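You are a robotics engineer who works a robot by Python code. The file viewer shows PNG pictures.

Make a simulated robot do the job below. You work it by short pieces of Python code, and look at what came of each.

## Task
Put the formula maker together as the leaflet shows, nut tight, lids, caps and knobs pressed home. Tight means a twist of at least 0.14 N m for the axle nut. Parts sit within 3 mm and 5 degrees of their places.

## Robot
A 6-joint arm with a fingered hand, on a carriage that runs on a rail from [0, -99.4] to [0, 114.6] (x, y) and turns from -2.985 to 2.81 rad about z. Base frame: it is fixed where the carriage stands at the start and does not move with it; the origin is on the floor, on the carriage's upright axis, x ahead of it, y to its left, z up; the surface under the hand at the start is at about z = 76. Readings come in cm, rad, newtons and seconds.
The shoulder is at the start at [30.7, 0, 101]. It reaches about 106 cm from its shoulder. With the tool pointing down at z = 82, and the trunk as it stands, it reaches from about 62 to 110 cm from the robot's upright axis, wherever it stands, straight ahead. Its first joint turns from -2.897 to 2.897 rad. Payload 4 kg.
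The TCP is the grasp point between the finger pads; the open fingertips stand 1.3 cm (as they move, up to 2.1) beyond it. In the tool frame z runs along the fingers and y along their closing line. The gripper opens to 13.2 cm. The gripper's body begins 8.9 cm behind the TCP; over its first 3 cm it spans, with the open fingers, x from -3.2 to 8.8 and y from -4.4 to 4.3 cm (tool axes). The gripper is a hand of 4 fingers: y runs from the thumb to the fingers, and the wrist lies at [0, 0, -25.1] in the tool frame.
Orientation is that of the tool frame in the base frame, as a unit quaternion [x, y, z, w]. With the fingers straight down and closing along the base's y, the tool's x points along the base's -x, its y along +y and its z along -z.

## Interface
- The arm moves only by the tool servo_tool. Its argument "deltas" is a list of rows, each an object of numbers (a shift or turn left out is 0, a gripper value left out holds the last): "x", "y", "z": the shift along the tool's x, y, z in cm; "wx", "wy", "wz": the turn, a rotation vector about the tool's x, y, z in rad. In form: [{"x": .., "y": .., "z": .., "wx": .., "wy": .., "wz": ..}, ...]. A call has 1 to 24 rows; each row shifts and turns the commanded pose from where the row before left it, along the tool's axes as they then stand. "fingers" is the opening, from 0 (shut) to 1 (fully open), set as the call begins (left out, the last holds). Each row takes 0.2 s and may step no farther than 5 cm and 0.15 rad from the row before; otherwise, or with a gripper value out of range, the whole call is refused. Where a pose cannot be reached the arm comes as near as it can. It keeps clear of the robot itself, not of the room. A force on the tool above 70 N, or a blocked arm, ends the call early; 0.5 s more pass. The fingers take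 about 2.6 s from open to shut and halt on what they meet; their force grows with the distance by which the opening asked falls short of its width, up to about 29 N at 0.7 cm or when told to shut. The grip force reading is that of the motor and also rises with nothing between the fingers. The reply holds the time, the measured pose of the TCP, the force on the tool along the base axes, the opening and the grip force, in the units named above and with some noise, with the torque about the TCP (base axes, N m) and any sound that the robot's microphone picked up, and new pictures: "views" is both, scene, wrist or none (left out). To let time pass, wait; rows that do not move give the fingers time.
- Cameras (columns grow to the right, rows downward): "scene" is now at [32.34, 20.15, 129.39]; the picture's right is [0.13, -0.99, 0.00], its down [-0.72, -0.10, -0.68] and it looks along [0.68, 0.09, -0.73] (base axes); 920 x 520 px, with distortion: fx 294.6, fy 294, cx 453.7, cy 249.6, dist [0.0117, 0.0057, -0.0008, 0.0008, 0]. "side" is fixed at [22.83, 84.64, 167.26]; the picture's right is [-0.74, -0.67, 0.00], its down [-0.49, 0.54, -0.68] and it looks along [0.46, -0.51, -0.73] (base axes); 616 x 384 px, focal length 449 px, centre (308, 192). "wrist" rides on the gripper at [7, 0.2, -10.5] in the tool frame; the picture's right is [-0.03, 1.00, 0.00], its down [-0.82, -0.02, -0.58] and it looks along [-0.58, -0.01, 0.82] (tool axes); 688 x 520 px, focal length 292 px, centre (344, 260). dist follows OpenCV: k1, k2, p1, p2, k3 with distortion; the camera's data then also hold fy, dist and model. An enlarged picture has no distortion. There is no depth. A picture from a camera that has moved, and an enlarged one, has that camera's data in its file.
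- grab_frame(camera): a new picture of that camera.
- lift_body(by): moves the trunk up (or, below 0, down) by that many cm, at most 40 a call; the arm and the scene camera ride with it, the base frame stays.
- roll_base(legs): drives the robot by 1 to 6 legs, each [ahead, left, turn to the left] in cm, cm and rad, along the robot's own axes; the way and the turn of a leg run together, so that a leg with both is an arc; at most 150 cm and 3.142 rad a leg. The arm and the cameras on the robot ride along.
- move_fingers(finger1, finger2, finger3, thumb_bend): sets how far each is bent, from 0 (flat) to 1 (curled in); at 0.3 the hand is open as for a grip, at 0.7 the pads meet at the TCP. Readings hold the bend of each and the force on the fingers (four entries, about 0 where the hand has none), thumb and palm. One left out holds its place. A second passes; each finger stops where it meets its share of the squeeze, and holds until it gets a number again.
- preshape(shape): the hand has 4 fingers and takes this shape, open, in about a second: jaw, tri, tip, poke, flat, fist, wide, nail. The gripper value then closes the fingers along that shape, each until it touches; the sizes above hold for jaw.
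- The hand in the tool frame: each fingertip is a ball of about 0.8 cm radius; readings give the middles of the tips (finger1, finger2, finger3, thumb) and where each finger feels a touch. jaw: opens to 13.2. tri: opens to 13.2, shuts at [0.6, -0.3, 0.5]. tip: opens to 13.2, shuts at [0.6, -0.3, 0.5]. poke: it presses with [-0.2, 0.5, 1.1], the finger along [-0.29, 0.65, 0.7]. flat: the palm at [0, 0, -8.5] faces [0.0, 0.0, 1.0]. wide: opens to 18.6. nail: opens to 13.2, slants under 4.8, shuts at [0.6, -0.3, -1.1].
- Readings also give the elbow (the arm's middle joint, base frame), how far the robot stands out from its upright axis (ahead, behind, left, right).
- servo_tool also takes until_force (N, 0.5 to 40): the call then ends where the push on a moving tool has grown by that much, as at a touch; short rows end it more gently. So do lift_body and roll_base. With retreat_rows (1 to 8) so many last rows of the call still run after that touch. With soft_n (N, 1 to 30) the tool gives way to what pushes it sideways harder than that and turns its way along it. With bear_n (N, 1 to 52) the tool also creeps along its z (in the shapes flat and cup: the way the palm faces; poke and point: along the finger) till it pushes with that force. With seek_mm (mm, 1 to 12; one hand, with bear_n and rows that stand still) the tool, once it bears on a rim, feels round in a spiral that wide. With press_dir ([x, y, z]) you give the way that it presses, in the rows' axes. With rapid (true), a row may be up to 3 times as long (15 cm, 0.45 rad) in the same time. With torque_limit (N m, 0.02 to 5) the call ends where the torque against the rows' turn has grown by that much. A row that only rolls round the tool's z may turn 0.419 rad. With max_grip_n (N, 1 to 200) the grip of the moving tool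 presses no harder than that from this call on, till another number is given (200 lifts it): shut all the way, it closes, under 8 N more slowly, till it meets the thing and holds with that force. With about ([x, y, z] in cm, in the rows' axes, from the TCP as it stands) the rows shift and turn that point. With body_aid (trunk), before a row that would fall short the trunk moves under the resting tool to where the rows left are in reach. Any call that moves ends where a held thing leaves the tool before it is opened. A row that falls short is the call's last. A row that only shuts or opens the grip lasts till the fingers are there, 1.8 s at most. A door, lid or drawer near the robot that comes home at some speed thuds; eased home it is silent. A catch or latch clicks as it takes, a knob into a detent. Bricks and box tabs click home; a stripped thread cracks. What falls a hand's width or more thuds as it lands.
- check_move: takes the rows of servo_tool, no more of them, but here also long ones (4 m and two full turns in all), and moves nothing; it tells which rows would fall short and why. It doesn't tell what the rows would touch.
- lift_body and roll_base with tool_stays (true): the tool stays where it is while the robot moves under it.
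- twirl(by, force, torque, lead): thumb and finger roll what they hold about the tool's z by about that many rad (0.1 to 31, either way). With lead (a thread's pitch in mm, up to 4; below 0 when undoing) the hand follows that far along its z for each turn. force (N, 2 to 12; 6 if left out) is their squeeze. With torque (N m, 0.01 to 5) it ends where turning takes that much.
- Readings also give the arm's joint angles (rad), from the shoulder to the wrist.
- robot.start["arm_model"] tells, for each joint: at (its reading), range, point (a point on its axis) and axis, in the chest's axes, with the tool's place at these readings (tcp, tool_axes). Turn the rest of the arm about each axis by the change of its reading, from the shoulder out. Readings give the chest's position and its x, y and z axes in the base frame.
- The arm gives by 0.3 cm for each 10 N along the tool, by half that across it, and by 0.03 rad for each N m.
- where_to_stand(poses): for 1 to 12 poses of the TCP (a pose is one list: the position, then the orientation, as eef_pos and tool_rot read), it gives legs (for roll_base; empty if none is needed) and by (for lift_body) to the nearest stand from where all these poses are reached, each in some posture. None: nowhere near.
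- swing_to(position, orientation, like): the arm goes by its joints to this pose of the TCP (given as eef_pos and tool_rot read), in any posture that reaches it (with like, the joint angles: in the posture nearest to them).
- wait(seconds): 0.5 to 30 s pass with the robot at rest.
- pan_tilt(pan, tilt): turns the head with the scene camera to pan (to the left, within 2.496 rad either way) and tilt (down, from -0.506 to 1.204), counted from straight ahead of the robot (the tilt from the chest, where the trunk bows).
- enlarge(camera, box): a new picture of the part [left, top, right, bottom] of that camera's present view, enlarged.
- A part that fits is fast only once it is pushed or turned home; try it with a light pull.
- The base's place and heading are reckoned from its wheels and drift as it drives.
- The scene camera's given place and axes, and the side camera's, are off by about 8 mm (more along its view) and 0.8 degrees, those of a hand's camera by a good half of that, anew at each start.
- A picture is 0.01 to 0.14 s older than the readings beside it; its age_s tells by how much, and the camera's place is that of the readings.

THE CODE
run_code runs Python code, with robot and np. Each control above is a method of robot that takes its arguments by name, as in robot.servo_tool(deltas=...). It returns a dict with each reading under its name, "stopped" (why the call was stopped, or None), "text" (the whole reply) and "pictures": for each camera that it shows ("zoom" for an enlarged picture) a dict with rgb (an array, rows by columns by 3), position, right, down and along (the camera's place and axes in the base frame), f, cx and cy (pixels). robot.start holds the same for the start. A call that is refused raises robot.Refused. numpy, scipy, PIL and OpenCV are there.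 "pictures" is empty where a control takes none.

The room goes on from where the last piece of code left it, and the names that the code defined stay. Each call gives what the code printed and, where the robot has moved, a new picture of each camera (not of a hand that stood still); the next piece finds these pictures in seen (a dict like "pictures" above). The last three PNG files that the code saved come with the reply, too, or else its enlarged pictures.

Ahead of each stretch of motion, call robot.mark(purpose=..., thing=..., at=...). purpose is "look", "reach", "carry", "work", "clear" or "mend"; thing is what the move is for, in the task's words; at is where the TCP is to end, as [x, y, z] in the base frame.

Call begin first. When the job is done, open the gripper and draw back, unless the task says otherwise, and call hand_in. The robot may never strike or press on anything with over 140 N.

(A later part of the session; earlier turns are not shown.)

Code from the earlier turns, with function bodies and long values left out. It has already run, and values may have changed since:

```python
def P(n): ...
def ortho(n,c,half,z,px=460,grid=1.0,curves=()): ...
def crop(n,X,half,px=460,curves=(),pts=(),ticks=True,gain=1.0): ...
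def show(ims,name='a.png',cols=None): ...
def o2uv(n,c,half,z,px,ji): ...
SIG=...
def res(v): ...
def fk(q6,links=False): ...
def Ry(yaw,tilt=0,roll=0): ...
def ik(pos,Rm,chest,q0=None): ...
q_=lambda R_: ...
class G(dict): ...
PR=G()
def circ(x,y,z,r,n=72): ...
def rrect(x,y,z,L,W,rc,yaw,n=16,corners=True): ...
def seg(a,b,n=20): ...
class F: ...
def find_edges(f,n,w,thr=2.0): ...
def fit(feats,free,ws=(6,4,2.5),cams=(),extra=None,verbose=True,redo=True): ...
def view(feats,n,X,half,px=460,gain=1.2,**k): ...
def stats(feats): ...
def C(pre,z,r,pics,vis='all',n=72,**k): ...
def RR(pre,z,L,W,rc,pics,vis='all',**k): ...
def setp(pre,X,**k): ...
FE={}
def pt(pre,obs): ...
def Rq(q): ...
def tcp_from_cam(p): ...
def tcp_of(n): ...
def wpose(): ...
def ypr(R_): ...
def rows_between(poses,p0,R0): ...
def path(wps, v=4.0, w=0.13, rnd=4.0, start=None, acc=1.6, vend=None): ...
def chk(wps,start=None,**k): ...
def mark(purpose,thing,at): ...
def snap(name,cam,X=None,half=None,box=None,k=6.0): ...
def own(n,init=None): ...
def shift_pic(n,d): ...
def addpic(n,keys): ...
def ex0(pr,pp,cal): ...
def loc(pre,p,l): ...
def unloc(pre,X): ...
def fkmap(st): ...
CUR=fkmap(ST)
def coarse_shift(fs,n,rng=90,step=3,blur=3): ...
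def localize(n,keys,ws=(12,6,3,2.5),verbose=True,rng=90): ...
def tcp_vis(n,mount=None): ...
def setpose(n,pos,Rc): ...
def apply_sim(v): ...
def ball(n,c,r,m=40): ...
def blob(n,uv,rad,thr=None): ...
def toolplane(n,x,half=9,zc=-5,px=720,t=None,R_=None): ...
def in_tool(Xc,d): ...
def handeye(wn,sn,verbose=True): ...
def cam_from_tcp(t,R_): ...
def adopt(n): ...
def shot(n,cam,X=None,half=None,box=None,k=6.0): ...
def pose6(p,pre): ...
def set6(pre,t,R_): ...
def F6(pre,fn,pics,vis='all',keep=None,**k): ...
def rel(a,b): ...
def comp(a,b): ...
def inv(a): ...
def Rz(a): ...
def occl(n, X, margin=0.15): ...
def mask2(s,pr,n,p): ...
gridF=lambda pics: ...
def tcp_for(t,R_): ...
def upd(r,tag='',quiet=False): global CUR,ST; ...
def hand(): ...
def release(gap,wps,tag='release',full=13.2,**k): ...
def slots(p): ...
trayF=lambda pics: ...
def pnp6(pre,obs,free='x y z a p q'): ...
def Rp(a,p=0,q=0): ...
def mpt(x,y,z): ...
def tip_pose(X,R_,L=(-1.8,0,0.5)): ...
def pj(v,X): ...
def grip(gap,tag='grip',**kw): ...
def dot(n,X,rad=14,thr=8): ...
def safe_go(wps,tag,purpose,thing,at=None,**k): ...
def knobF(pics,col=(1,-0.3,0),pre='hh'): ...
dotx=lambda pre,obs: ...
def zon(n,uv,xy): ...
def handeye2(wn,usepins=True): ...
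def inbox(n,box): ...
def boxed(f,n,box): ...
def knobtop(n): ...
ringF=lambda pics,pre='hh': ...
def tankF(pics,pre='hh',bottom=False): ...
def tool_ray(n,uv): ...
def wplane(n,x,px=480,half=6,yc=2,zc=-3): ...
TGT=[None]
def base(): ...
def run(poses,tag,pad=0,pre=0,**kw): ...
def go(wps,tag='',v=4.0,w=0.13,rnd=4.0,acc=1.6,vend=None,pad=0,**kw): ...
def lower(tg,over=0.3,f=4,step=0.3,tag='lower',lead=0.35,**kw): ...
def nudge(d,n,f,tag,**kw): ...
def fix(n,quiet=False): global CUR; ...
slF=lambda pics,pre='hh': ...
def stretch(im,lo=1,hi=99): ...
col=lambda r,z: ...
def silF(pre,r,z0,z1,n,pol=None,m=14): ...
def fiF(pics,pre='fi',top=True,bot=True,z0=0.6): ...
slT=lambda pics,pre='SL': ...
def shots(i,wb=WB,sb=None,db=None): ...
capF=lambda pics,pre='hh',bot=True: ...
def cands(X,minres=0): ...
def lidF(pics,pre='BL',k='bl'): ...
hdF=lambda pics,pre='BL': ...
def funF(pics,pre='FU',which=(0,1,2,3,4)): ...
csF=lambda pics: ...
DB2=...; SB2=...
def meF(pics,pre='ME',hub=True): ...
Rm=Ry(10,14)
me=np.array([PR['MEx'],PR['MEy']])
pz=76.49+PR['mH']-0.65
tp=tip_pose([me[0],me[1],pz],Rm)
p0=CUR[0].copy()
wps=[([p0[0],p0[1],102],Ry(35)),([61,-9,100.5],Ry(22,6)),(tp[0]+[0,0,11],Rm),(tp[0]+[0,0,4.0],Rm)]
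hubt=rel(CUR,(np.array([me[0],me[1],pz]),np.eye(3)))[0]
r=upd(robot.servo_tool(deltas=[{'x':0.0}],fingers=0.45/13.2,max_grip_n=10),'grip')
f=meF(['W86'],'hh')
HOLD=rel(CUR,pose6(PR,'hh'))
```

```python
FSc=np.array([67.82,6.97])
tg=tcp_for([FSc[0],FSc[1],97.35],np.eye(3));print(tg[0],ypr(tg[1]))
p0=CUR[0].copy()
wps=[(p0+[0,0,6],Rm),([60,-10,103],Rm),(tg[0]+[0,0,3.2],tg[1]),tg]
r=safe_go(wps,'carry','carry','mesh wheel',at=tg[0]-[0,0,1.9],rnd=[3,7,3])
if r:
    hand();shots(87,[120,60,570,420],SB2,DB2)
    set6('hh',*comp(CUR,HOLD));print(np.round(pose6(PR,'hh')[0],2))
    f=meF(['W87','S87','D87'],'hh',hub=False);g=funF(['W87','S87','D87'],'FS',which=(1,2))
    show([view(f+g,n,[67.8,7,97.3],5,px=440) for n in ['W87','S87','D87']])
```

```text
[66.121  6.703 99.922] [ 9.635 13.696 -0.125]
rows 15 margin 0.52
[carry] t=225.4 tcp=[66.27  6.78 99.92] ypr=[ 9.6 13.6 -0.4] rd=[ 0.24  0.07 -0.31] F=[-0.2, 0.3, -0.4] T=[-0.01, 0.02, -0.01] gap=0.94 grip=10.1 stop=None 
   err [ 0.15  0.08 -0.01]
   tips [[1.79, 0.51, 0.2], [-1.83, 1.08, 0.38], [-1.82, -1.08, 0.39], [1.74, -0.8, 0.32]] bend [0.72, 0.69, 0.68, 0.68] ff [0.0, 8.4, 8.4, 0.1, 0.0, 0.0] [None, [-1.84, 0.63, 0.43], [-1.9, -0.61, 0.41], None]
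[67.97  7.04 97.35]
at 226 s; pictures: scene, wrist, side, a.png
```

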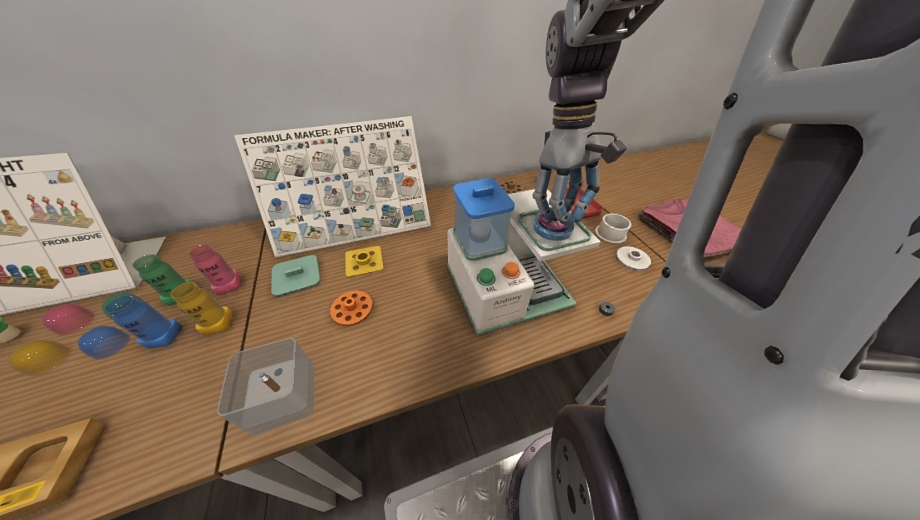

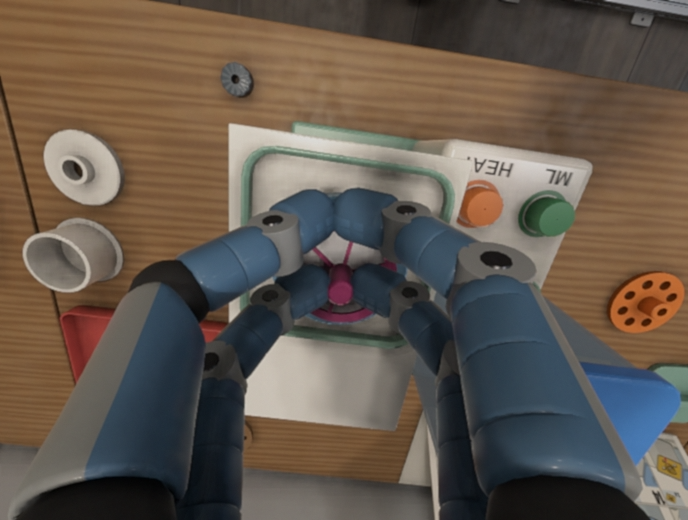

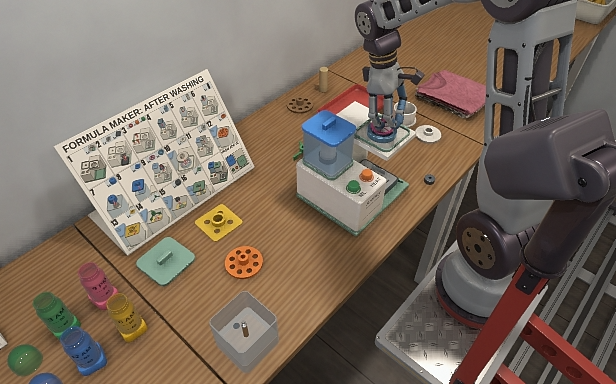

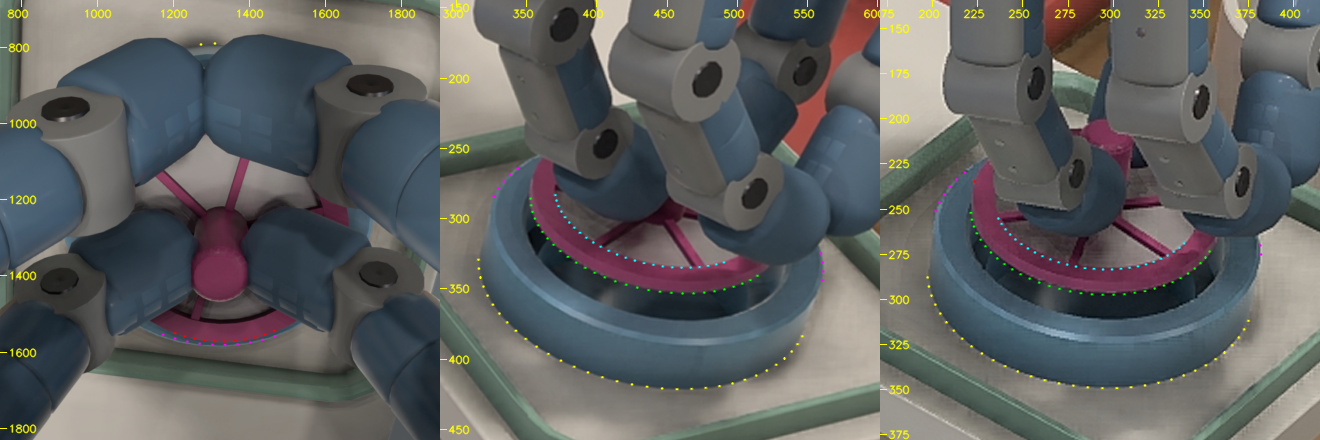

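```python
fs=csF(['W87'])+funF(['W87'],'FS',which=(1,))
fit(fs,[],ws=(14,6,3),cams=('W87',));stats(fs);fix('W87')
set6('hh',*comp(CUR,HOLD));print(np.round(pose6(PR,'hh')[0],2))
f=meF(['S87','D87'],'hh',hub=False)
fit(f,'hhx hhy hhz',ws=(6,4,2.5));stats(f)
f=meF(['S87','D87','W87'],'hh',hub=False)+meF(['W87'],'hh')[-1:]
fit(f,'hhx hhy hhz hhp hhq',ws=(6,4,2.5));stats(f)
show([view(f+fs,'W87',[67.8,7,97.3],7.5,px=600),view(f+g,'S87',[67.8,7,97.3],5,px=600)])
```

```text
W87 [-0.022 -0.032 -0.012  0.     0.    -0.001] [0.027 0.024 0.013 0.001 0.001 0.001]
0 W87:9/0.7 | 1 W87:0/0.0 | 2 W87:15/0.8 | 3 W87:18/1.1 | 4 W87:9/1.0 | 
fix W87 tcp [66.23  6.76 99.91] [ 9.6 13.6 -0.4] cor [-0.13 -0.12  0.28] [-0.3 -1.5  1.8]
[67.94  7.02 97.34]
hhx=67.89(0.06) hhy=7.11(0.07) hhz=97.47(0.07)
0 S87:0/0.0 D87:1/0.6 | 1 S87:29/0.2 D87:32/0.4 | 2 S87:23/0.3 D87:25/0.3 | 
hhx=67.88(0.01) hhy=7.08(0.01) hhz=97.46(0.02) hhp=0.21(0.19) hhq=-0.81(0.43)
0 S87:0/0.0 D87:1/1.2 W87:11/0.3 | 1 S87:28/0.2 D87:32/0.4 W87:0/0.0 | 2 S87:22/0.3 D87:25/0.3 W87:0/0.0 | 3 W87:7/0.3 |
at 226 s; pictures: a.png
```

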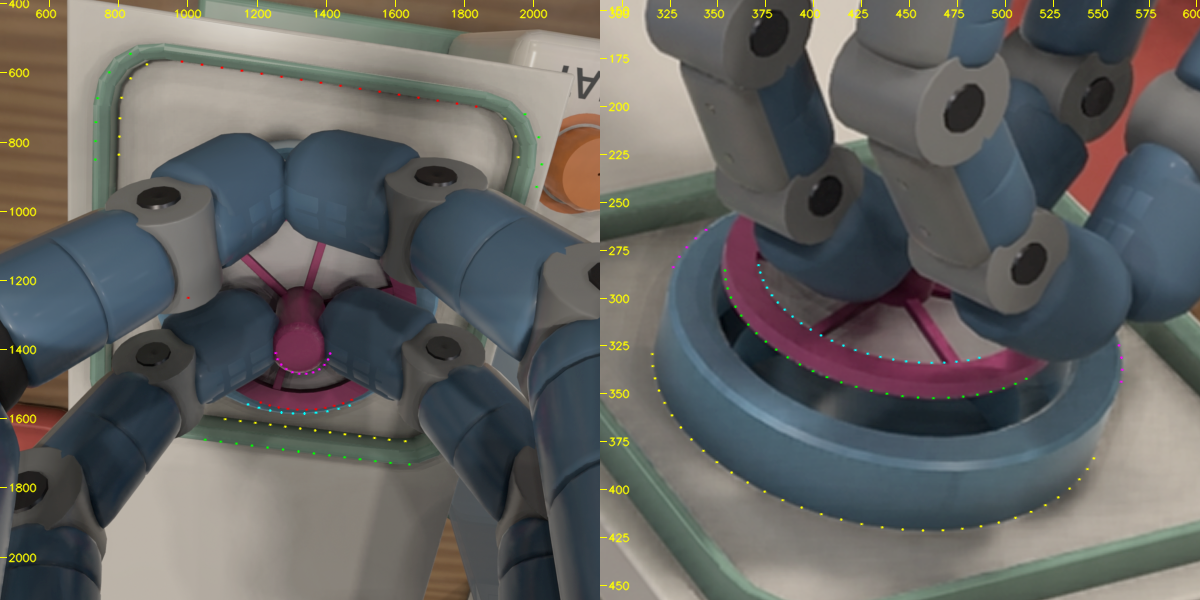

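```python
HOLD=rel(CUR,pose6(PR,'hh'))
TGT[0]=None;p0,R0=CUR[0].copy(),CUR[1]
poses=[(p0+[-0.04,-0.12,dz],R0) for dz in [-0.15,-0.4,-0.7,-1.0,-1.3,-1.6,-1.85,-2.05]]
r=run(poses,'in',until_force=2.5);hand()
shots(88,[120,60,570,420],SB2,DB2)
set6('hh',*comp(CUR,HOLD));print(np.round(pose6(PR,'hh')[0],2))
f=meF(['W88','S88','D88'],'hh')
show([view(f,n,[67.8,7,96.5],5,px=440) for n in ['W88','S88','D88']])
```

```text
[in] t=227.9 tcp=[66.06  6.5  97.85] ypr=[ 9.6 13.7 -0.3] rd=[ 0.35  0.04 -0.26] F=[0.4, -0.2, 0.7] T=[0.03, -0.03, 0.02] gap=0.95 grip=10.4 stop=stopped in row 8: the force on the tool changed by as much as was asked; the commanded pose now lies on the row's line, as far along as the tool got 
   tips [[1.79, 0.51, 0.2], [-1.83, 1.08, 0.38], [-1.82, -1.08, 0.39], [1.74, -0.8, 0.32]] bend [0.72, 0.69, 0.68, 0.68] ff [0.1, 8.9, 8.7, 0.0, 0.0, 0.1] [None, [-1.8, 0.5, 0.41], [-1.87, -0.59, 0.4], None]
[67.71  6.82 95.39]
at 228 s; pictures: scene, wrist, side, a.png
```

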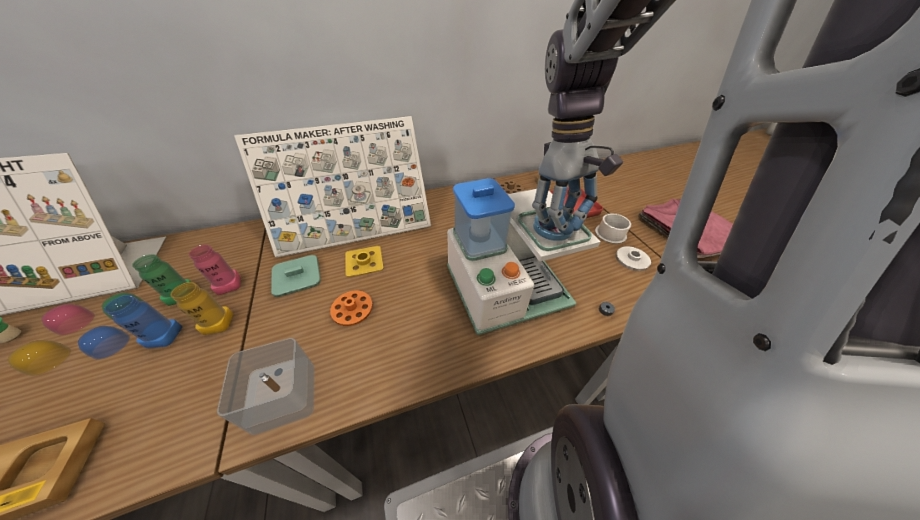

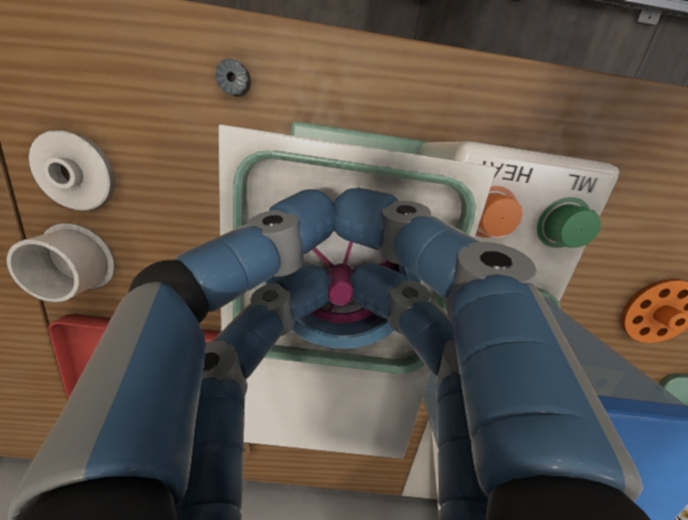

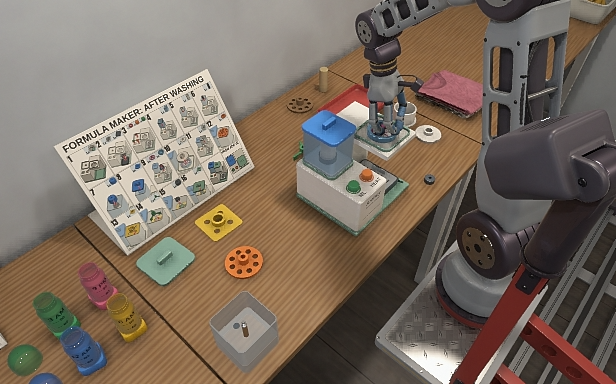

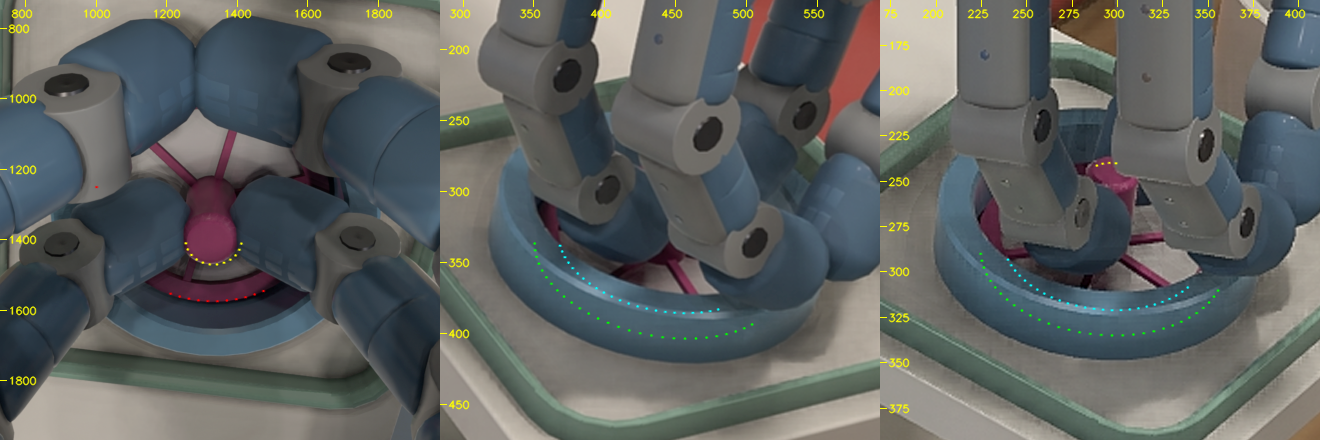

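```python
mark('clear','mesh wheel',CUR[0])
r=upd(robot.servo_tool(deltas=[{'x':0.0}]*2,fingers=2.0/13.2),'open');hand()
shots(89,[120,60,570,420],SB2,DB2)
set6('CV',[PR['cvx'],PR['cvy'],76.49],np.eye(3));PR.update(cH=2.0,cD=0.75)
def cvF(pics,pre='CV',which=(0,1,2,3)):
    o=[F6(pre,lambda p:circ(0,0,p.cH,p.cvri),pics,pol=(1,1,1)),F6(pre,lambda p:circ(0,0,p.cD-0.05,p.cvR),pics,'far',pol=(0,-0.5,-1)),F6(pre,lambda p:circ(0,0,0.02,p.cvR),pics,'near',pol=(0,-0.5,-1)),
       F6(pre,lambda p:circ(0,0,p.cH-0.03,p.cvro),pics,'near',pol=(-1,-1,-1))]
    return [o[i] for i in which]
X=np.array([68.5,-22.4,77.5]);shot('S89b','scene',box=[605,235,665,280]);shot('D89b','side',box=[405,112,455,155]);SIG['D89b']=SIG['D47']
pics=['S0','D0','W0','S1','W1','S89b','D89b','W62','W84']
f=cvF(pics);fit(f,'CVx CVy cH cD cvri cvR cvro',ws=(6,4,2.5));stats(f)
show([view(meF(['W89'],'hh'),'W89',[67.8,7,96.5],5,px=330)]+[view(f,n,X,5.5,px=330) for n in ['S0','W0','S1','W1','S89b','W62','W84']],cols=4)
```

```text
[open] t=228.9 tcp=[66.06  6.5  97.85] ypr=[ 9.6 13.7 -0.3] rd=[ 0.35  0.04 -0.28] F=[0.5, 0.4, -1.0] T=[0.04, -0.01, -0.03] gap=2.12 grip=0.0 stop=None mean force: [0.35, -0.04, 0.78]
   tips [[1.77, 1.74, 0.54], [-1.81, 1.75, 0.51], [-1.75, -1.81, 0.51], [1.81, -1.79, 0.52]] bend [0.64, 0.64, 0.64, 0.63] ff [0.1, 0.0, 0.0, 0.1, 0.0, 0.0] 
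CVx=68.49(0.00) CVy=-22.40(0.00) cH=2.00(0.01) cD=0.81(0.01) cvri=1.09(0.00) cvR=4.05(0.01) cvro=1.49(0.01)
0 S0:72/0.1 D0:72/0.2 W0:72/0.3 S1:72/0.1 W1:72/0.2 S89b:72/0.3 D89b:72/0.1 W62:16/1.3 W84:36/1.9 | 1 S0:36/0.3 D0:36/0.2 W0:39/0.3 S1:36/0.6 W1:38/0.2 S89b:36/0.3 D89b:36/0.2 W62:5/2.2 W84:12/1.9 | 2 S0:33/0.6 D0:29/0.9 W0:5/2.2 S1:33/1.6 W1:22/0.2 S89b:32/0.8 D89b:28/1.0 W62:7/1.2 W84:5/2.2 | 3 S0:33/0.3 D0:34/0.1 W0:29/0.5 S1:34/0.4 W1:30/0.1 S89b:34/0.6 D89b:34/0.1 W62:5/1.7 W84:31/0.9 |
at 229 s; pictures: scene, wrist, side, a.png
```

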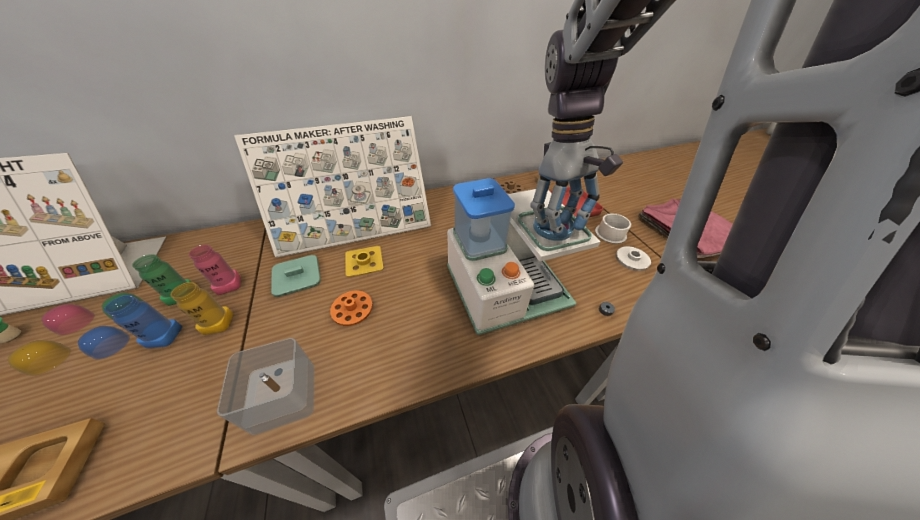

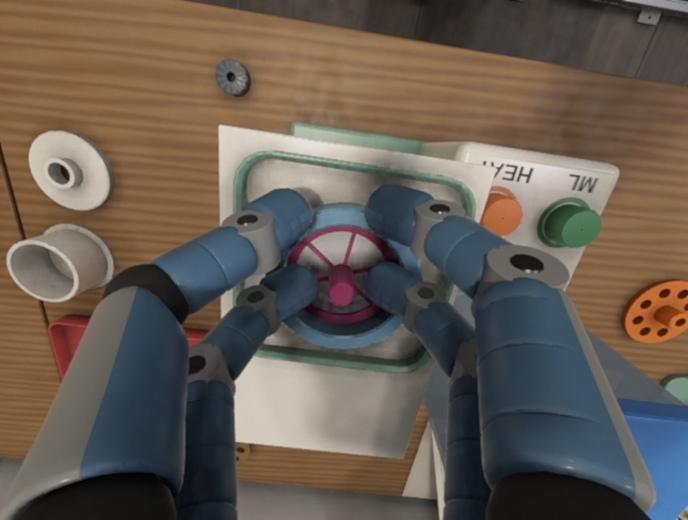

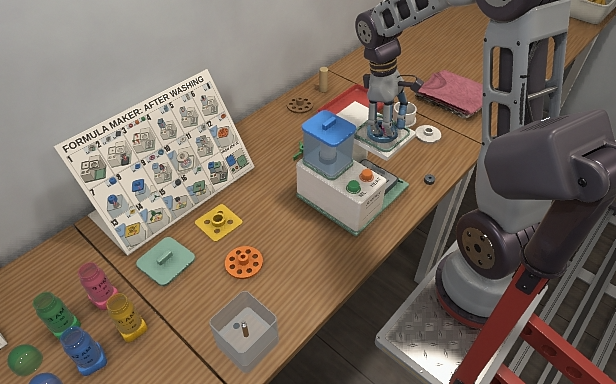

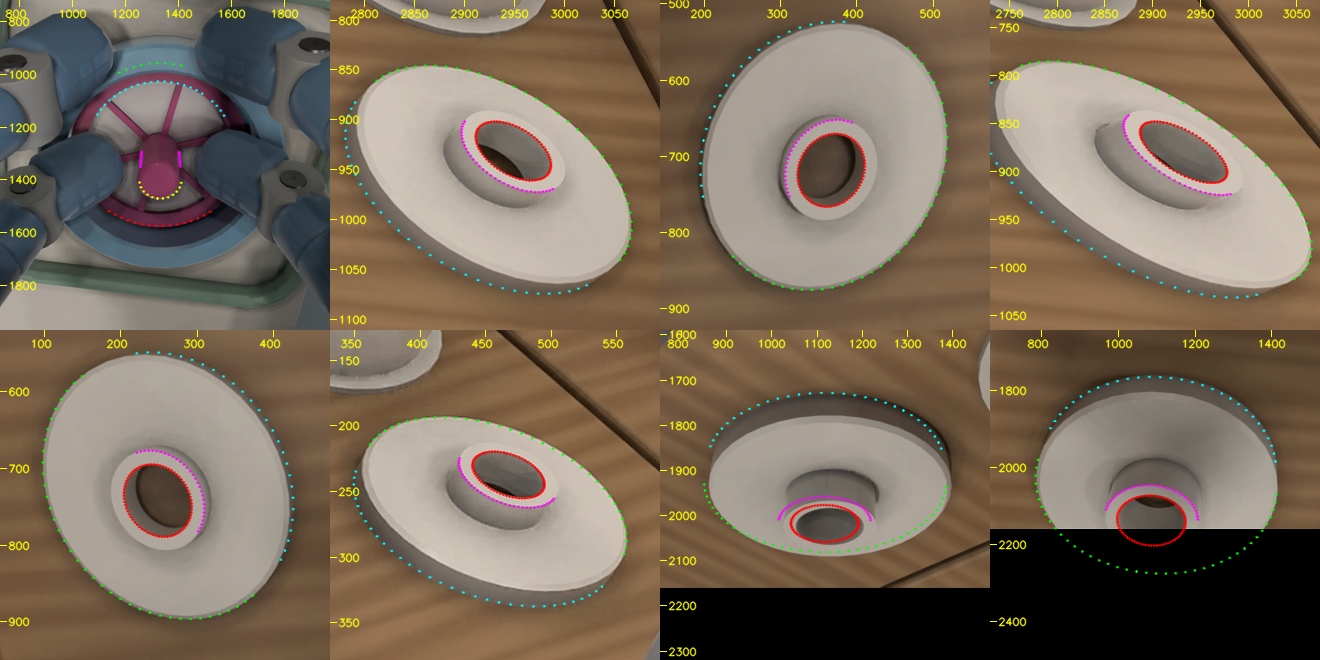

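```python
R10=Ry(10);cv=np.array([PR['CVx'],PR['CVy']]);p0=CUR[0].copy()
wps=[(p0+[0,0,4.5],Rm),([67.5,-9,101],Ry(10,6)),([cv[0],cv[1],93],R10),([cv[0],cv[1],82.3],R10)]
r=safe_go(wps,'to cover','reach','funnel cover',at=[cv[0],cv[1],78.75],rnd=[2.2,7,5])
if r:
    shots(90,[150,60,540,420],SB2,DB2)
    FE['CV']=cvF([])
    fw=localize('W90',['CV'],ws=(10,5,3),rng=40);fix('W90')
    set6('MS',[67.82,6.96,95.45],np.eye(3))
    g=[F6('MS',lambda p:circ(0,0,p.mT,p.meri),['S90','D90'],'far',pol=(1,-2,-0.5))]+meF(['S90','D90'],'MS')[-1:];fit(g,'MSx MSy MSz',ws=(5,3));stats(g)
    show([view(fw,'W90',[cv[0],cv[1],77.5],6,px=440)]+[view(g,n,[67.8,7,96.5],5,px=440) for n in ['S90','D90']])
```

```text
rows 14 margin 0.38
[to cover] t=232.1 tcp=[ 68.25 -22.3   82.36] ypr=[10.1  0.2  0.3] rd=[ 0.31  0.01 -0.27] F=[-0.5, 0.2, 1.3] T=[0.0, 0.0, 0.01] gap=2.13 grip=0.1 stop=None 
   err [-0.25  0.1   0.06]
coarse 1.9241940541378464 -4 -16

W90 [ 0.03   0.119  0.02  -0.001  0.     0.   ] [0.022 0.02  0.015 0.001 0.001 0.002]
0 W90:72/0.5 | 1 W90:20/0.8 | 2 W90:17/0.4 | 3 W90:3/0.3 | 
fix W90 tcp [ 68.36 -22.25  82.42] [10.1  0.2  0.3] cor [-0.02 -0.07  0.34] [-0.1 -2.3  1.8]
MSx=67.78(0.07) MSy=6.82(0.07) MSz=95.28(0.07)
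0 S90:29/0.1 D90:31/0.1 | 1 S90:3/0.8 D90:4/2.1 |
at 232 s; pictures: scene, wrist, side, a.png
```

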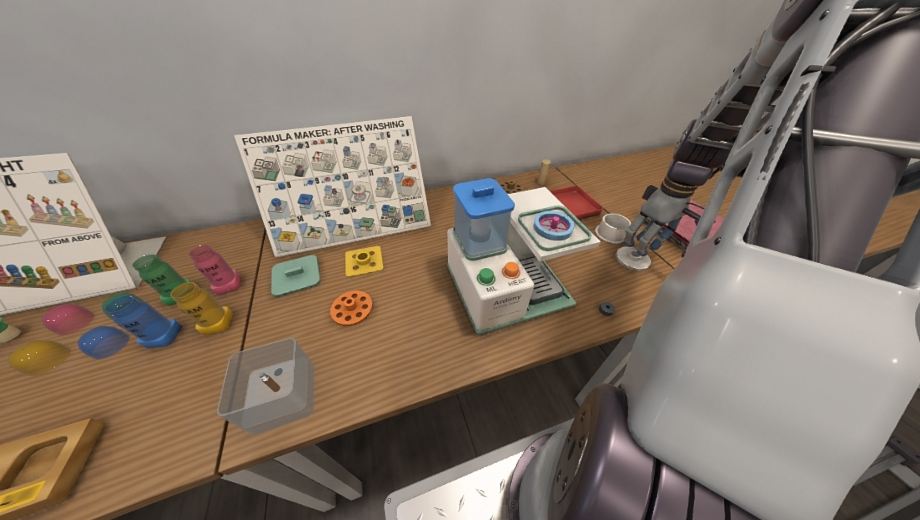

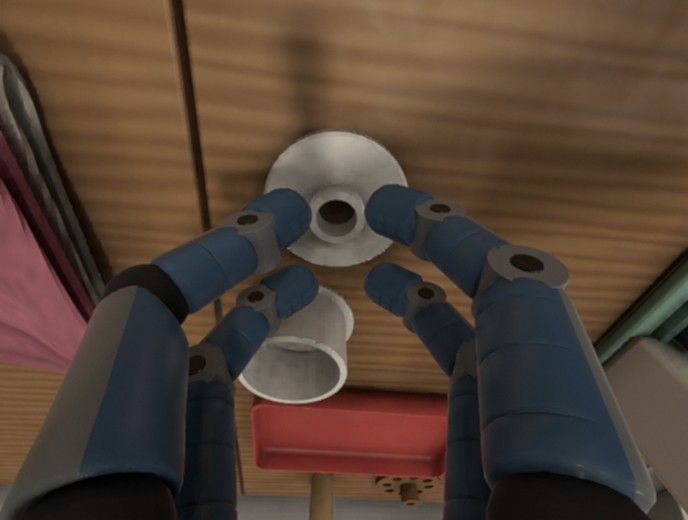

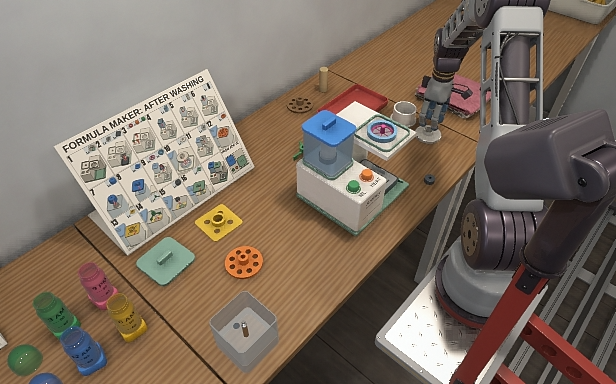

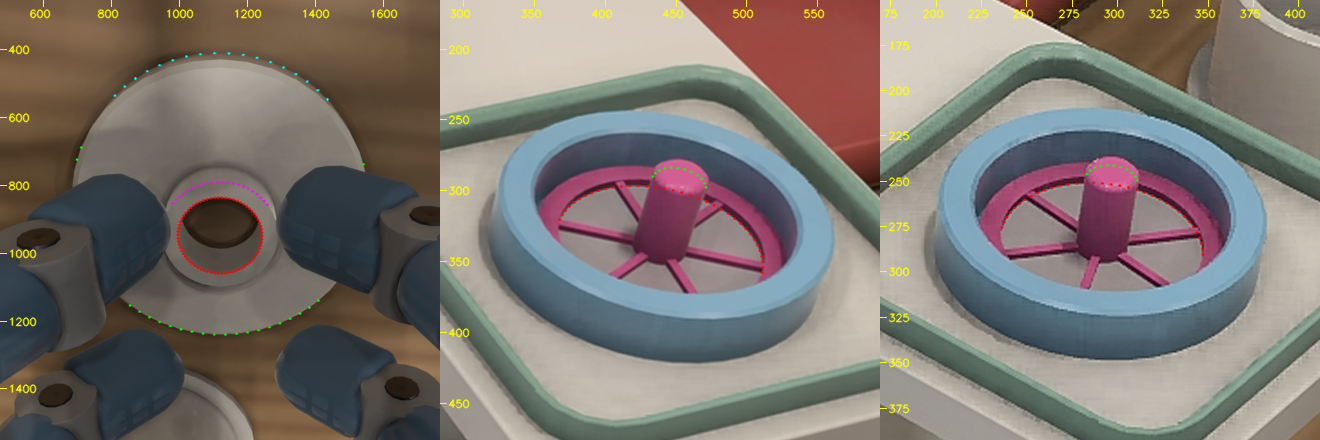

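```python
r=lower((np.array([cv[0],cv[1],78.8]),R10),over=0.12,f=2,step=0.45,tag='down',lead=0.4)
shots(91,[150,60,540,420])
fw=localize('W91',['CV'],ws=(10,5,3),rng=30);fix('W91');hand()
print('cover in tool',np.round(rel(CUR,pose6(PR,'CV'))[0],2))
show([view(fw,'W91',[cv[0],cv[1],77.5],6,px=660)])
```

```text
[down] t=234.3 tcp=[ 68.57 -22.32  78.77] ypr=[10.1 -0.4 -0.1] rd=[ 0.15 -0.06 -0.34] F=[-0.8, 0.4, 0.8] T=[-0.01, -0.02, 0.01] gap=2.13 grip=0.0 stop=None 
   err [0.08 0.08 0.09]
coarse 1.7755210357858242 -3 6

W91 [ 0.027 -0.047  0.005  0.     0.     0.   ] [0.018 0.016 0.012 0.001 0.002 0.002]
0 W91:72/0.4 | 1 W91:8/1.2 | 2 W91:19/1.0 | 3 W91:1/2.6 | 
fix W91 tcp [ 68.53 -22.29  78.73] [10.1 -0.3 -0. ] cor [-0.06 -0.05  0.3 ] [ 0.1 -2.   1.8]
   tips [[1.77, 1.74, 0.54], [-1.81, 1.75, 0.51], [-1.75, -1.81, 0.51], [1.81, -1.79, 0.52]] bend [0.64, 0.64, 0.64, 0.63] ff [0.0, 0.1, 0.0, 0.0, 0.1, 0.0] 
cover in tool [ 0.07 -0.1   2.24]
at 234 s; pictures: scene, wrist, side, a.png
```

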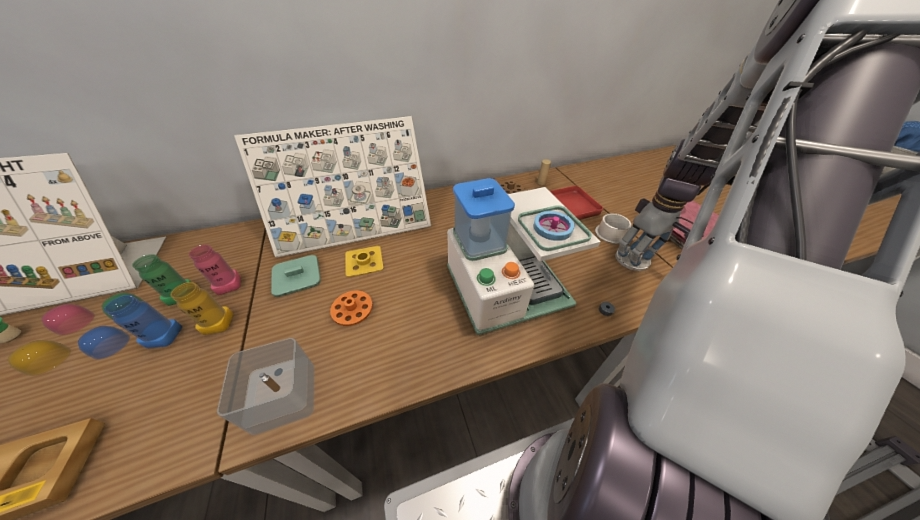

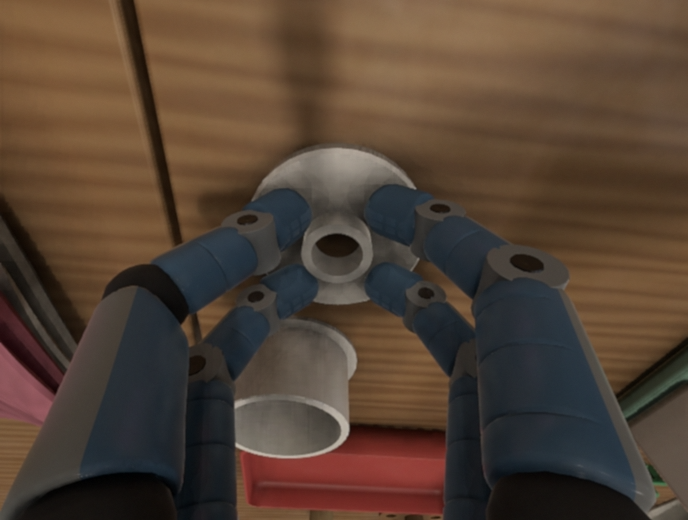

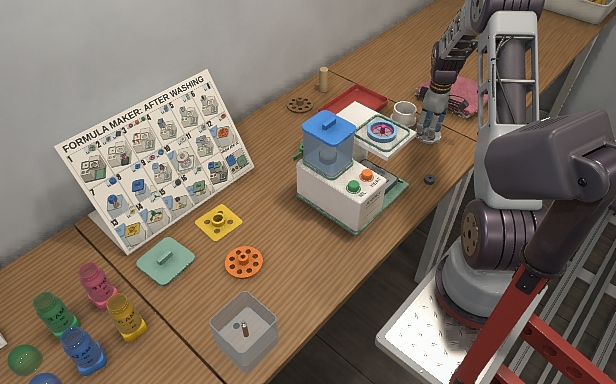

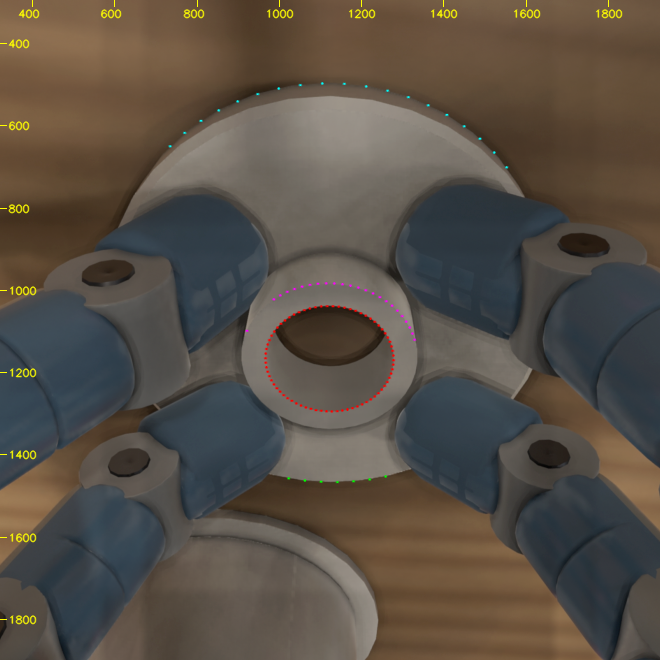

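```python
TGT[0]=None
r=upd(robot.servo_tool(deltas=[{'y':-0.07,'z':0.08},{'x':0.0},{'x':0.0},{'x':0.0},{'x':0.0},{'x':0.0},{'x':0.0}],fingers=0.35/13.2,max_grip_n=10),'grip');hand()
shots(92,[150,60,540,420])
set6('hh',*pose6(PR,'CV'));f=cvF(['W92'],'hh');fit(f,'hhx hhy',ws=(16,8,3));stats(f)
HOLD=rel(CUR,pose6(PR,'hh'));print(np.round(HOLD[0],2))
show([view(f,'W92',[cv[0],cv[1],77.5],6,px=660)])
```

```text
[grip] t=235.9 tcp=[ 68.5  -22.26  78.52] ypr=[10.1 -0.3  0.1] rd=[ 0.25 -0.04 -0.12] F=[1.2, -0.2, -0.3] T=[-0.04, 0.02, 0.0] gap=0.77 grip=10.0 stop=None mean force: [-0.31, -0.09, 0.79]
   tips [[1.84, 0.57, 0.31], [-1.7, 0.84, 0.32], [-1.76, -0.69, 0.3], [1.93, -0.68, 0.28]] bend [0.71, 0.71, 0.71, 0.68] ff [12.3, 6.3, 11.5, 0.1, 5.0, 0.0] [[1.54, 0.31, 0.41], [-1.52, 0.41, 0.38], [-1.42, -0.4, 0.42], [1.43, -0.3, 0.38]]
hhx=68.41(0.00) hhy=-22.27(0.01)
0 W92:14/1.4 | 1 W92:1/1.6 | 2 W92:18/0.6 | 3 W92:0/0.0 | 
[ 0.09 -0.    2.03]
at 236 s; pictures: scene, wrist, side, a.png
```

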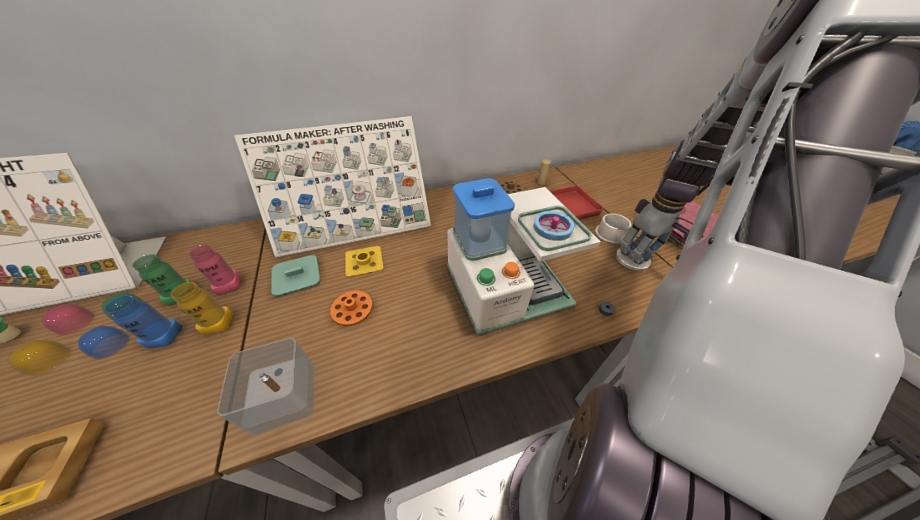

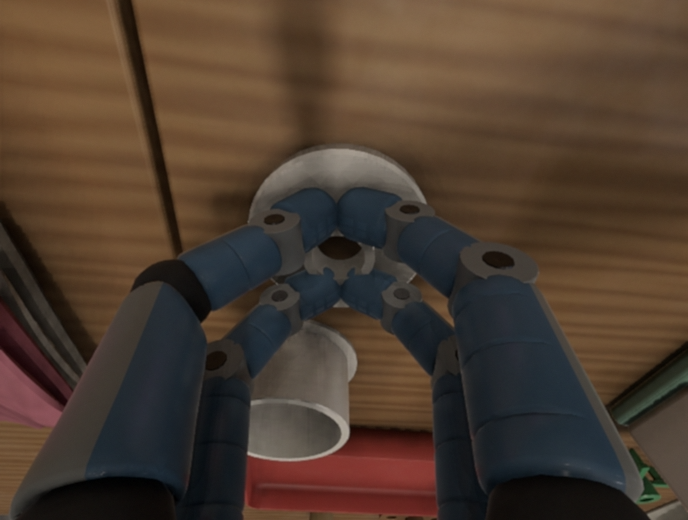

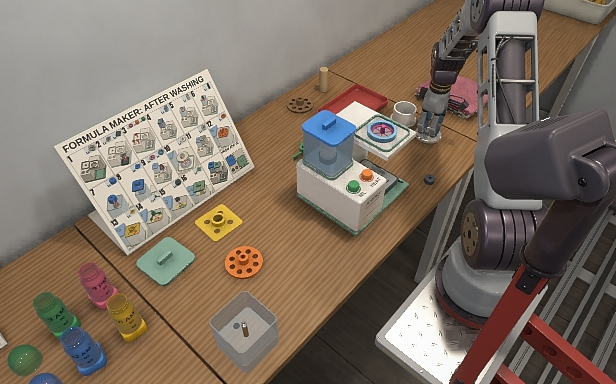

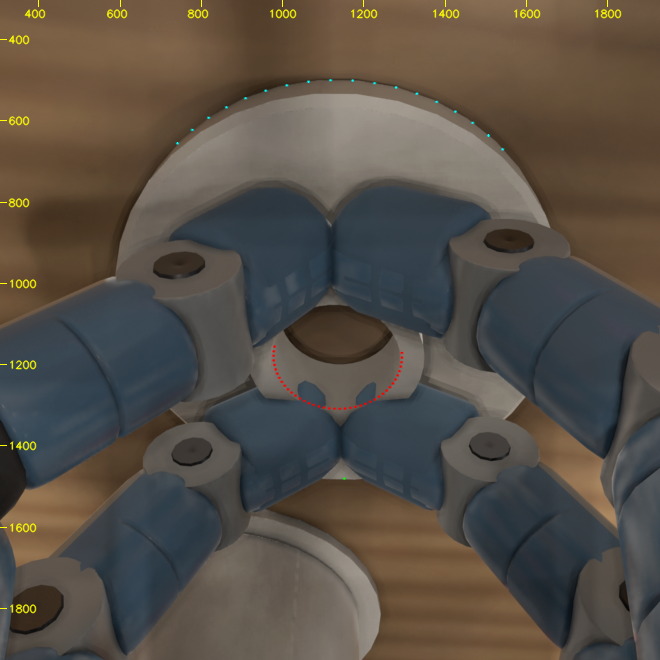

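```python
tg=tcp_for([FSc[0],FSc[1],97.7],np.eye(3));print(tg[0],ypr(tg[1]))
p0=CUR[0].copy()
wps=[(p0+[0,0,9],R10),([68,-11,103],R10),(tg[0]+[0,0,3.4],tg[1]),tg]
r=safe_go(wps,'carry','carry','funnel cover',at=tg[0]-[0,0,1.4],rnd=[4,7,2.5])
if r:
    hand();shots(93,[120,60,570,420],SB2,DB2)
    set6('hh',*comp(CUR,HOLD));print(np.round(pose6(PR,'hh')[0],2))
    f=cvF(['W93','S93','D93'],'hh',which=(0,1,2));g=funF(['S93','D93'],'FS',which=(2,))
    show([view(f+g,n,[67.8,7,97.3],6,px=440) for n in ['W93','S93','D93']])
```

```text
[67.904  6.982 99.73 ] [10.109 -0.257  0.1  ]
rows 15 margin 0.37
[carry] t=239.2 tcp=[68.05  6.82 99.65] ypr=[ 9.9 -0.  -0.1] rd=[ 0.16  0.01 -0.27] F=[0.0, -0.8, 0.1] T=[0.0, -0.01, -0.03] gap=0.72 grip=9.6 stop=None 
   err [ 0.14 -0.17 -0.08]
   tips [[1.84, 0.57, 0.31], [-1.78, 0.63, 0.29], [-1.76, -0.69, 0.3], [1.93, -0.68, 0.28]] bend [0.72, 0.71, 0.71, 0.68] ff [11.7, 6.4, 11.5, 0.1, 5.3, 0.0] [[1.53, 0.26, 0.38], [-1.49, 0.27, 0.28], [-1.5, -0.36, 0.38], [1.62, -0.28, 0.32]]
[67.96  6.79 97.62]
at 239 s; pictures: scene, wrist, side, a.png
```

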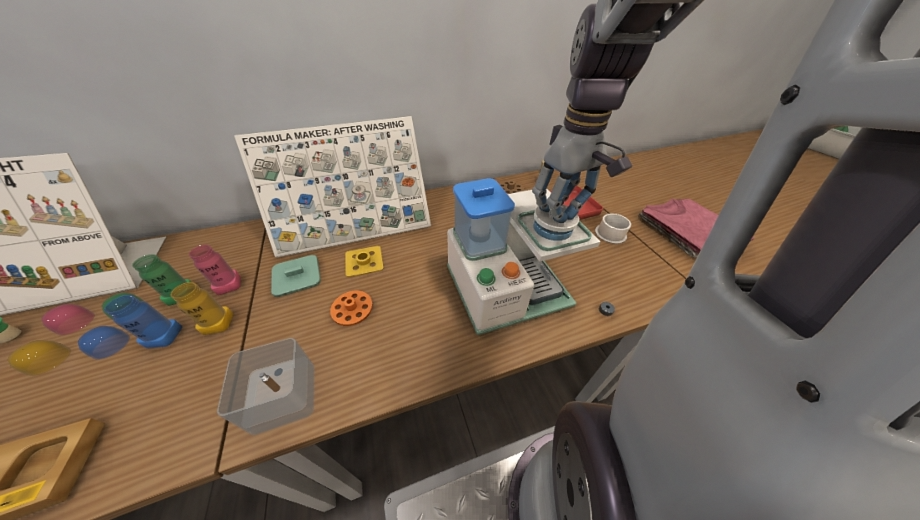

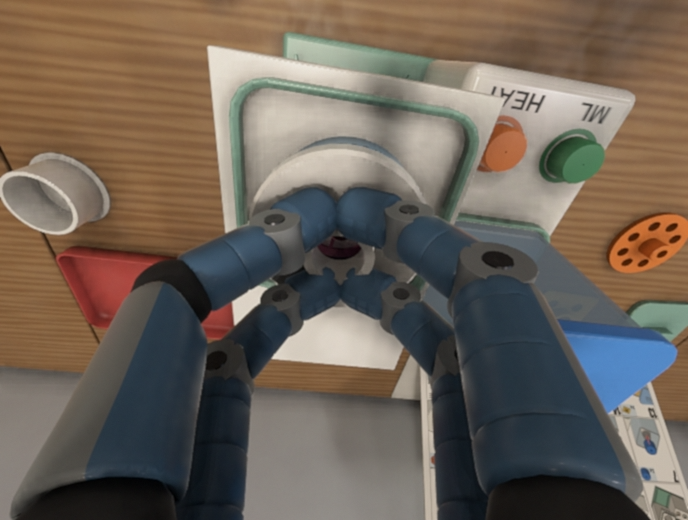

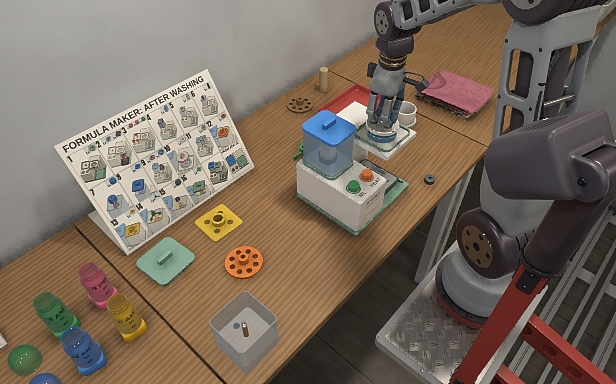

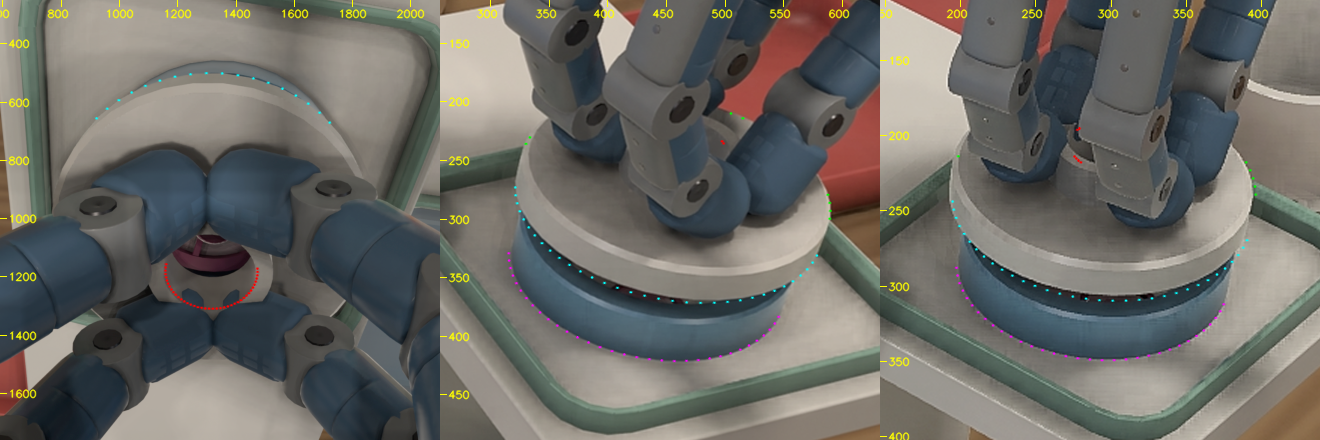

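```python
fs=csF(['W93']);
for g_ in fs: g_.keep=lambda X:X[:,0]<68
gw=funF(['W93'],'FS',which=(2,));gw[0].pol=(1,0.3,-0.3)
fit(fs,[],ws=(14,6,3),cams=('W93',));stats(fs);fix('W93')
set6('hh',*comp(CUR,HOLD));print(np.round(pose6(PR,'hh')[0],2))
PR['FSz']=91.3;PR['FSp']=PR['FSq']=0
g=funF(['S93','D93'],'FS',which=(2,))+gw+[silF('FS',lambda p:p.fuR,lambda p:p.fB+0.1,lambda p:p.fB+0.9,n,m=6) for n in ['S93','D93']]
fit(g,'FSx FSy FSz',ws=(8,4,2.5));stats(g)
f=cvF(['S93','D93'],'hh',which=(1,2))+cvF(['W93'],'hh',which=(0,2));f[1].pol=(-1,-1,-1);f[3].pol=None;f[0].pol=None
f+=[silF('hh',lambda p:p.cvR,lambda p:0.05,lambda p:0.7,n,m=5) for n in ['S93','D93']]
PR['hhz']+=0.1
fit(f,'hhx hhy hhz hhp hhq',ws=(6,4,2.5));stats(f)
show([view(f+g+fs,n,[67.8,7,97.3],6,px=440) for n in ['W93','S93','D93']])
```

```text
W93 [-0.005  0.078 -0.132 -0.    -0.     0.   ] [0.024 0.021 0.011 0.002 0.001 0.001]
0 W93:8/2.3 | 1 W93:16/0.2 | 2 W93:4/0.7 | 3 W93:17/0.1 | 
fix W93 tcp [68.04  6.81 99.8 ] [ 9.9 -0.  -0.1] cor [-0.07 -0.05  0.46] [ 0.2 -2.2  1.7]
[67.95  6.79 97.77]
FSx=67.84(0.01) FSy=6.94(0.01) FSz=91.31(0.02)
0 S93:33/0.4 D93:33/0.2 | 1 W93:16/0.4 | 2 S93:10/1.3 | 3 D93:10/0.8 | 
hhx=67.97(0.01) hhy=6.80(0.01) hhz=97.68(0.02) hhp=0.40(0.52) hhq=1.13(0.32)
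0 S93:9/0.5 D93:6/1.3 | 1 S93:29/0.2 D93:33/1.0 | 2 W93:9/1.0 | 3 W93:18/0.5 | 4 S93:10/0.2 | 5 D93:10/2.5 |
at 239 s; pictures: a.png
```

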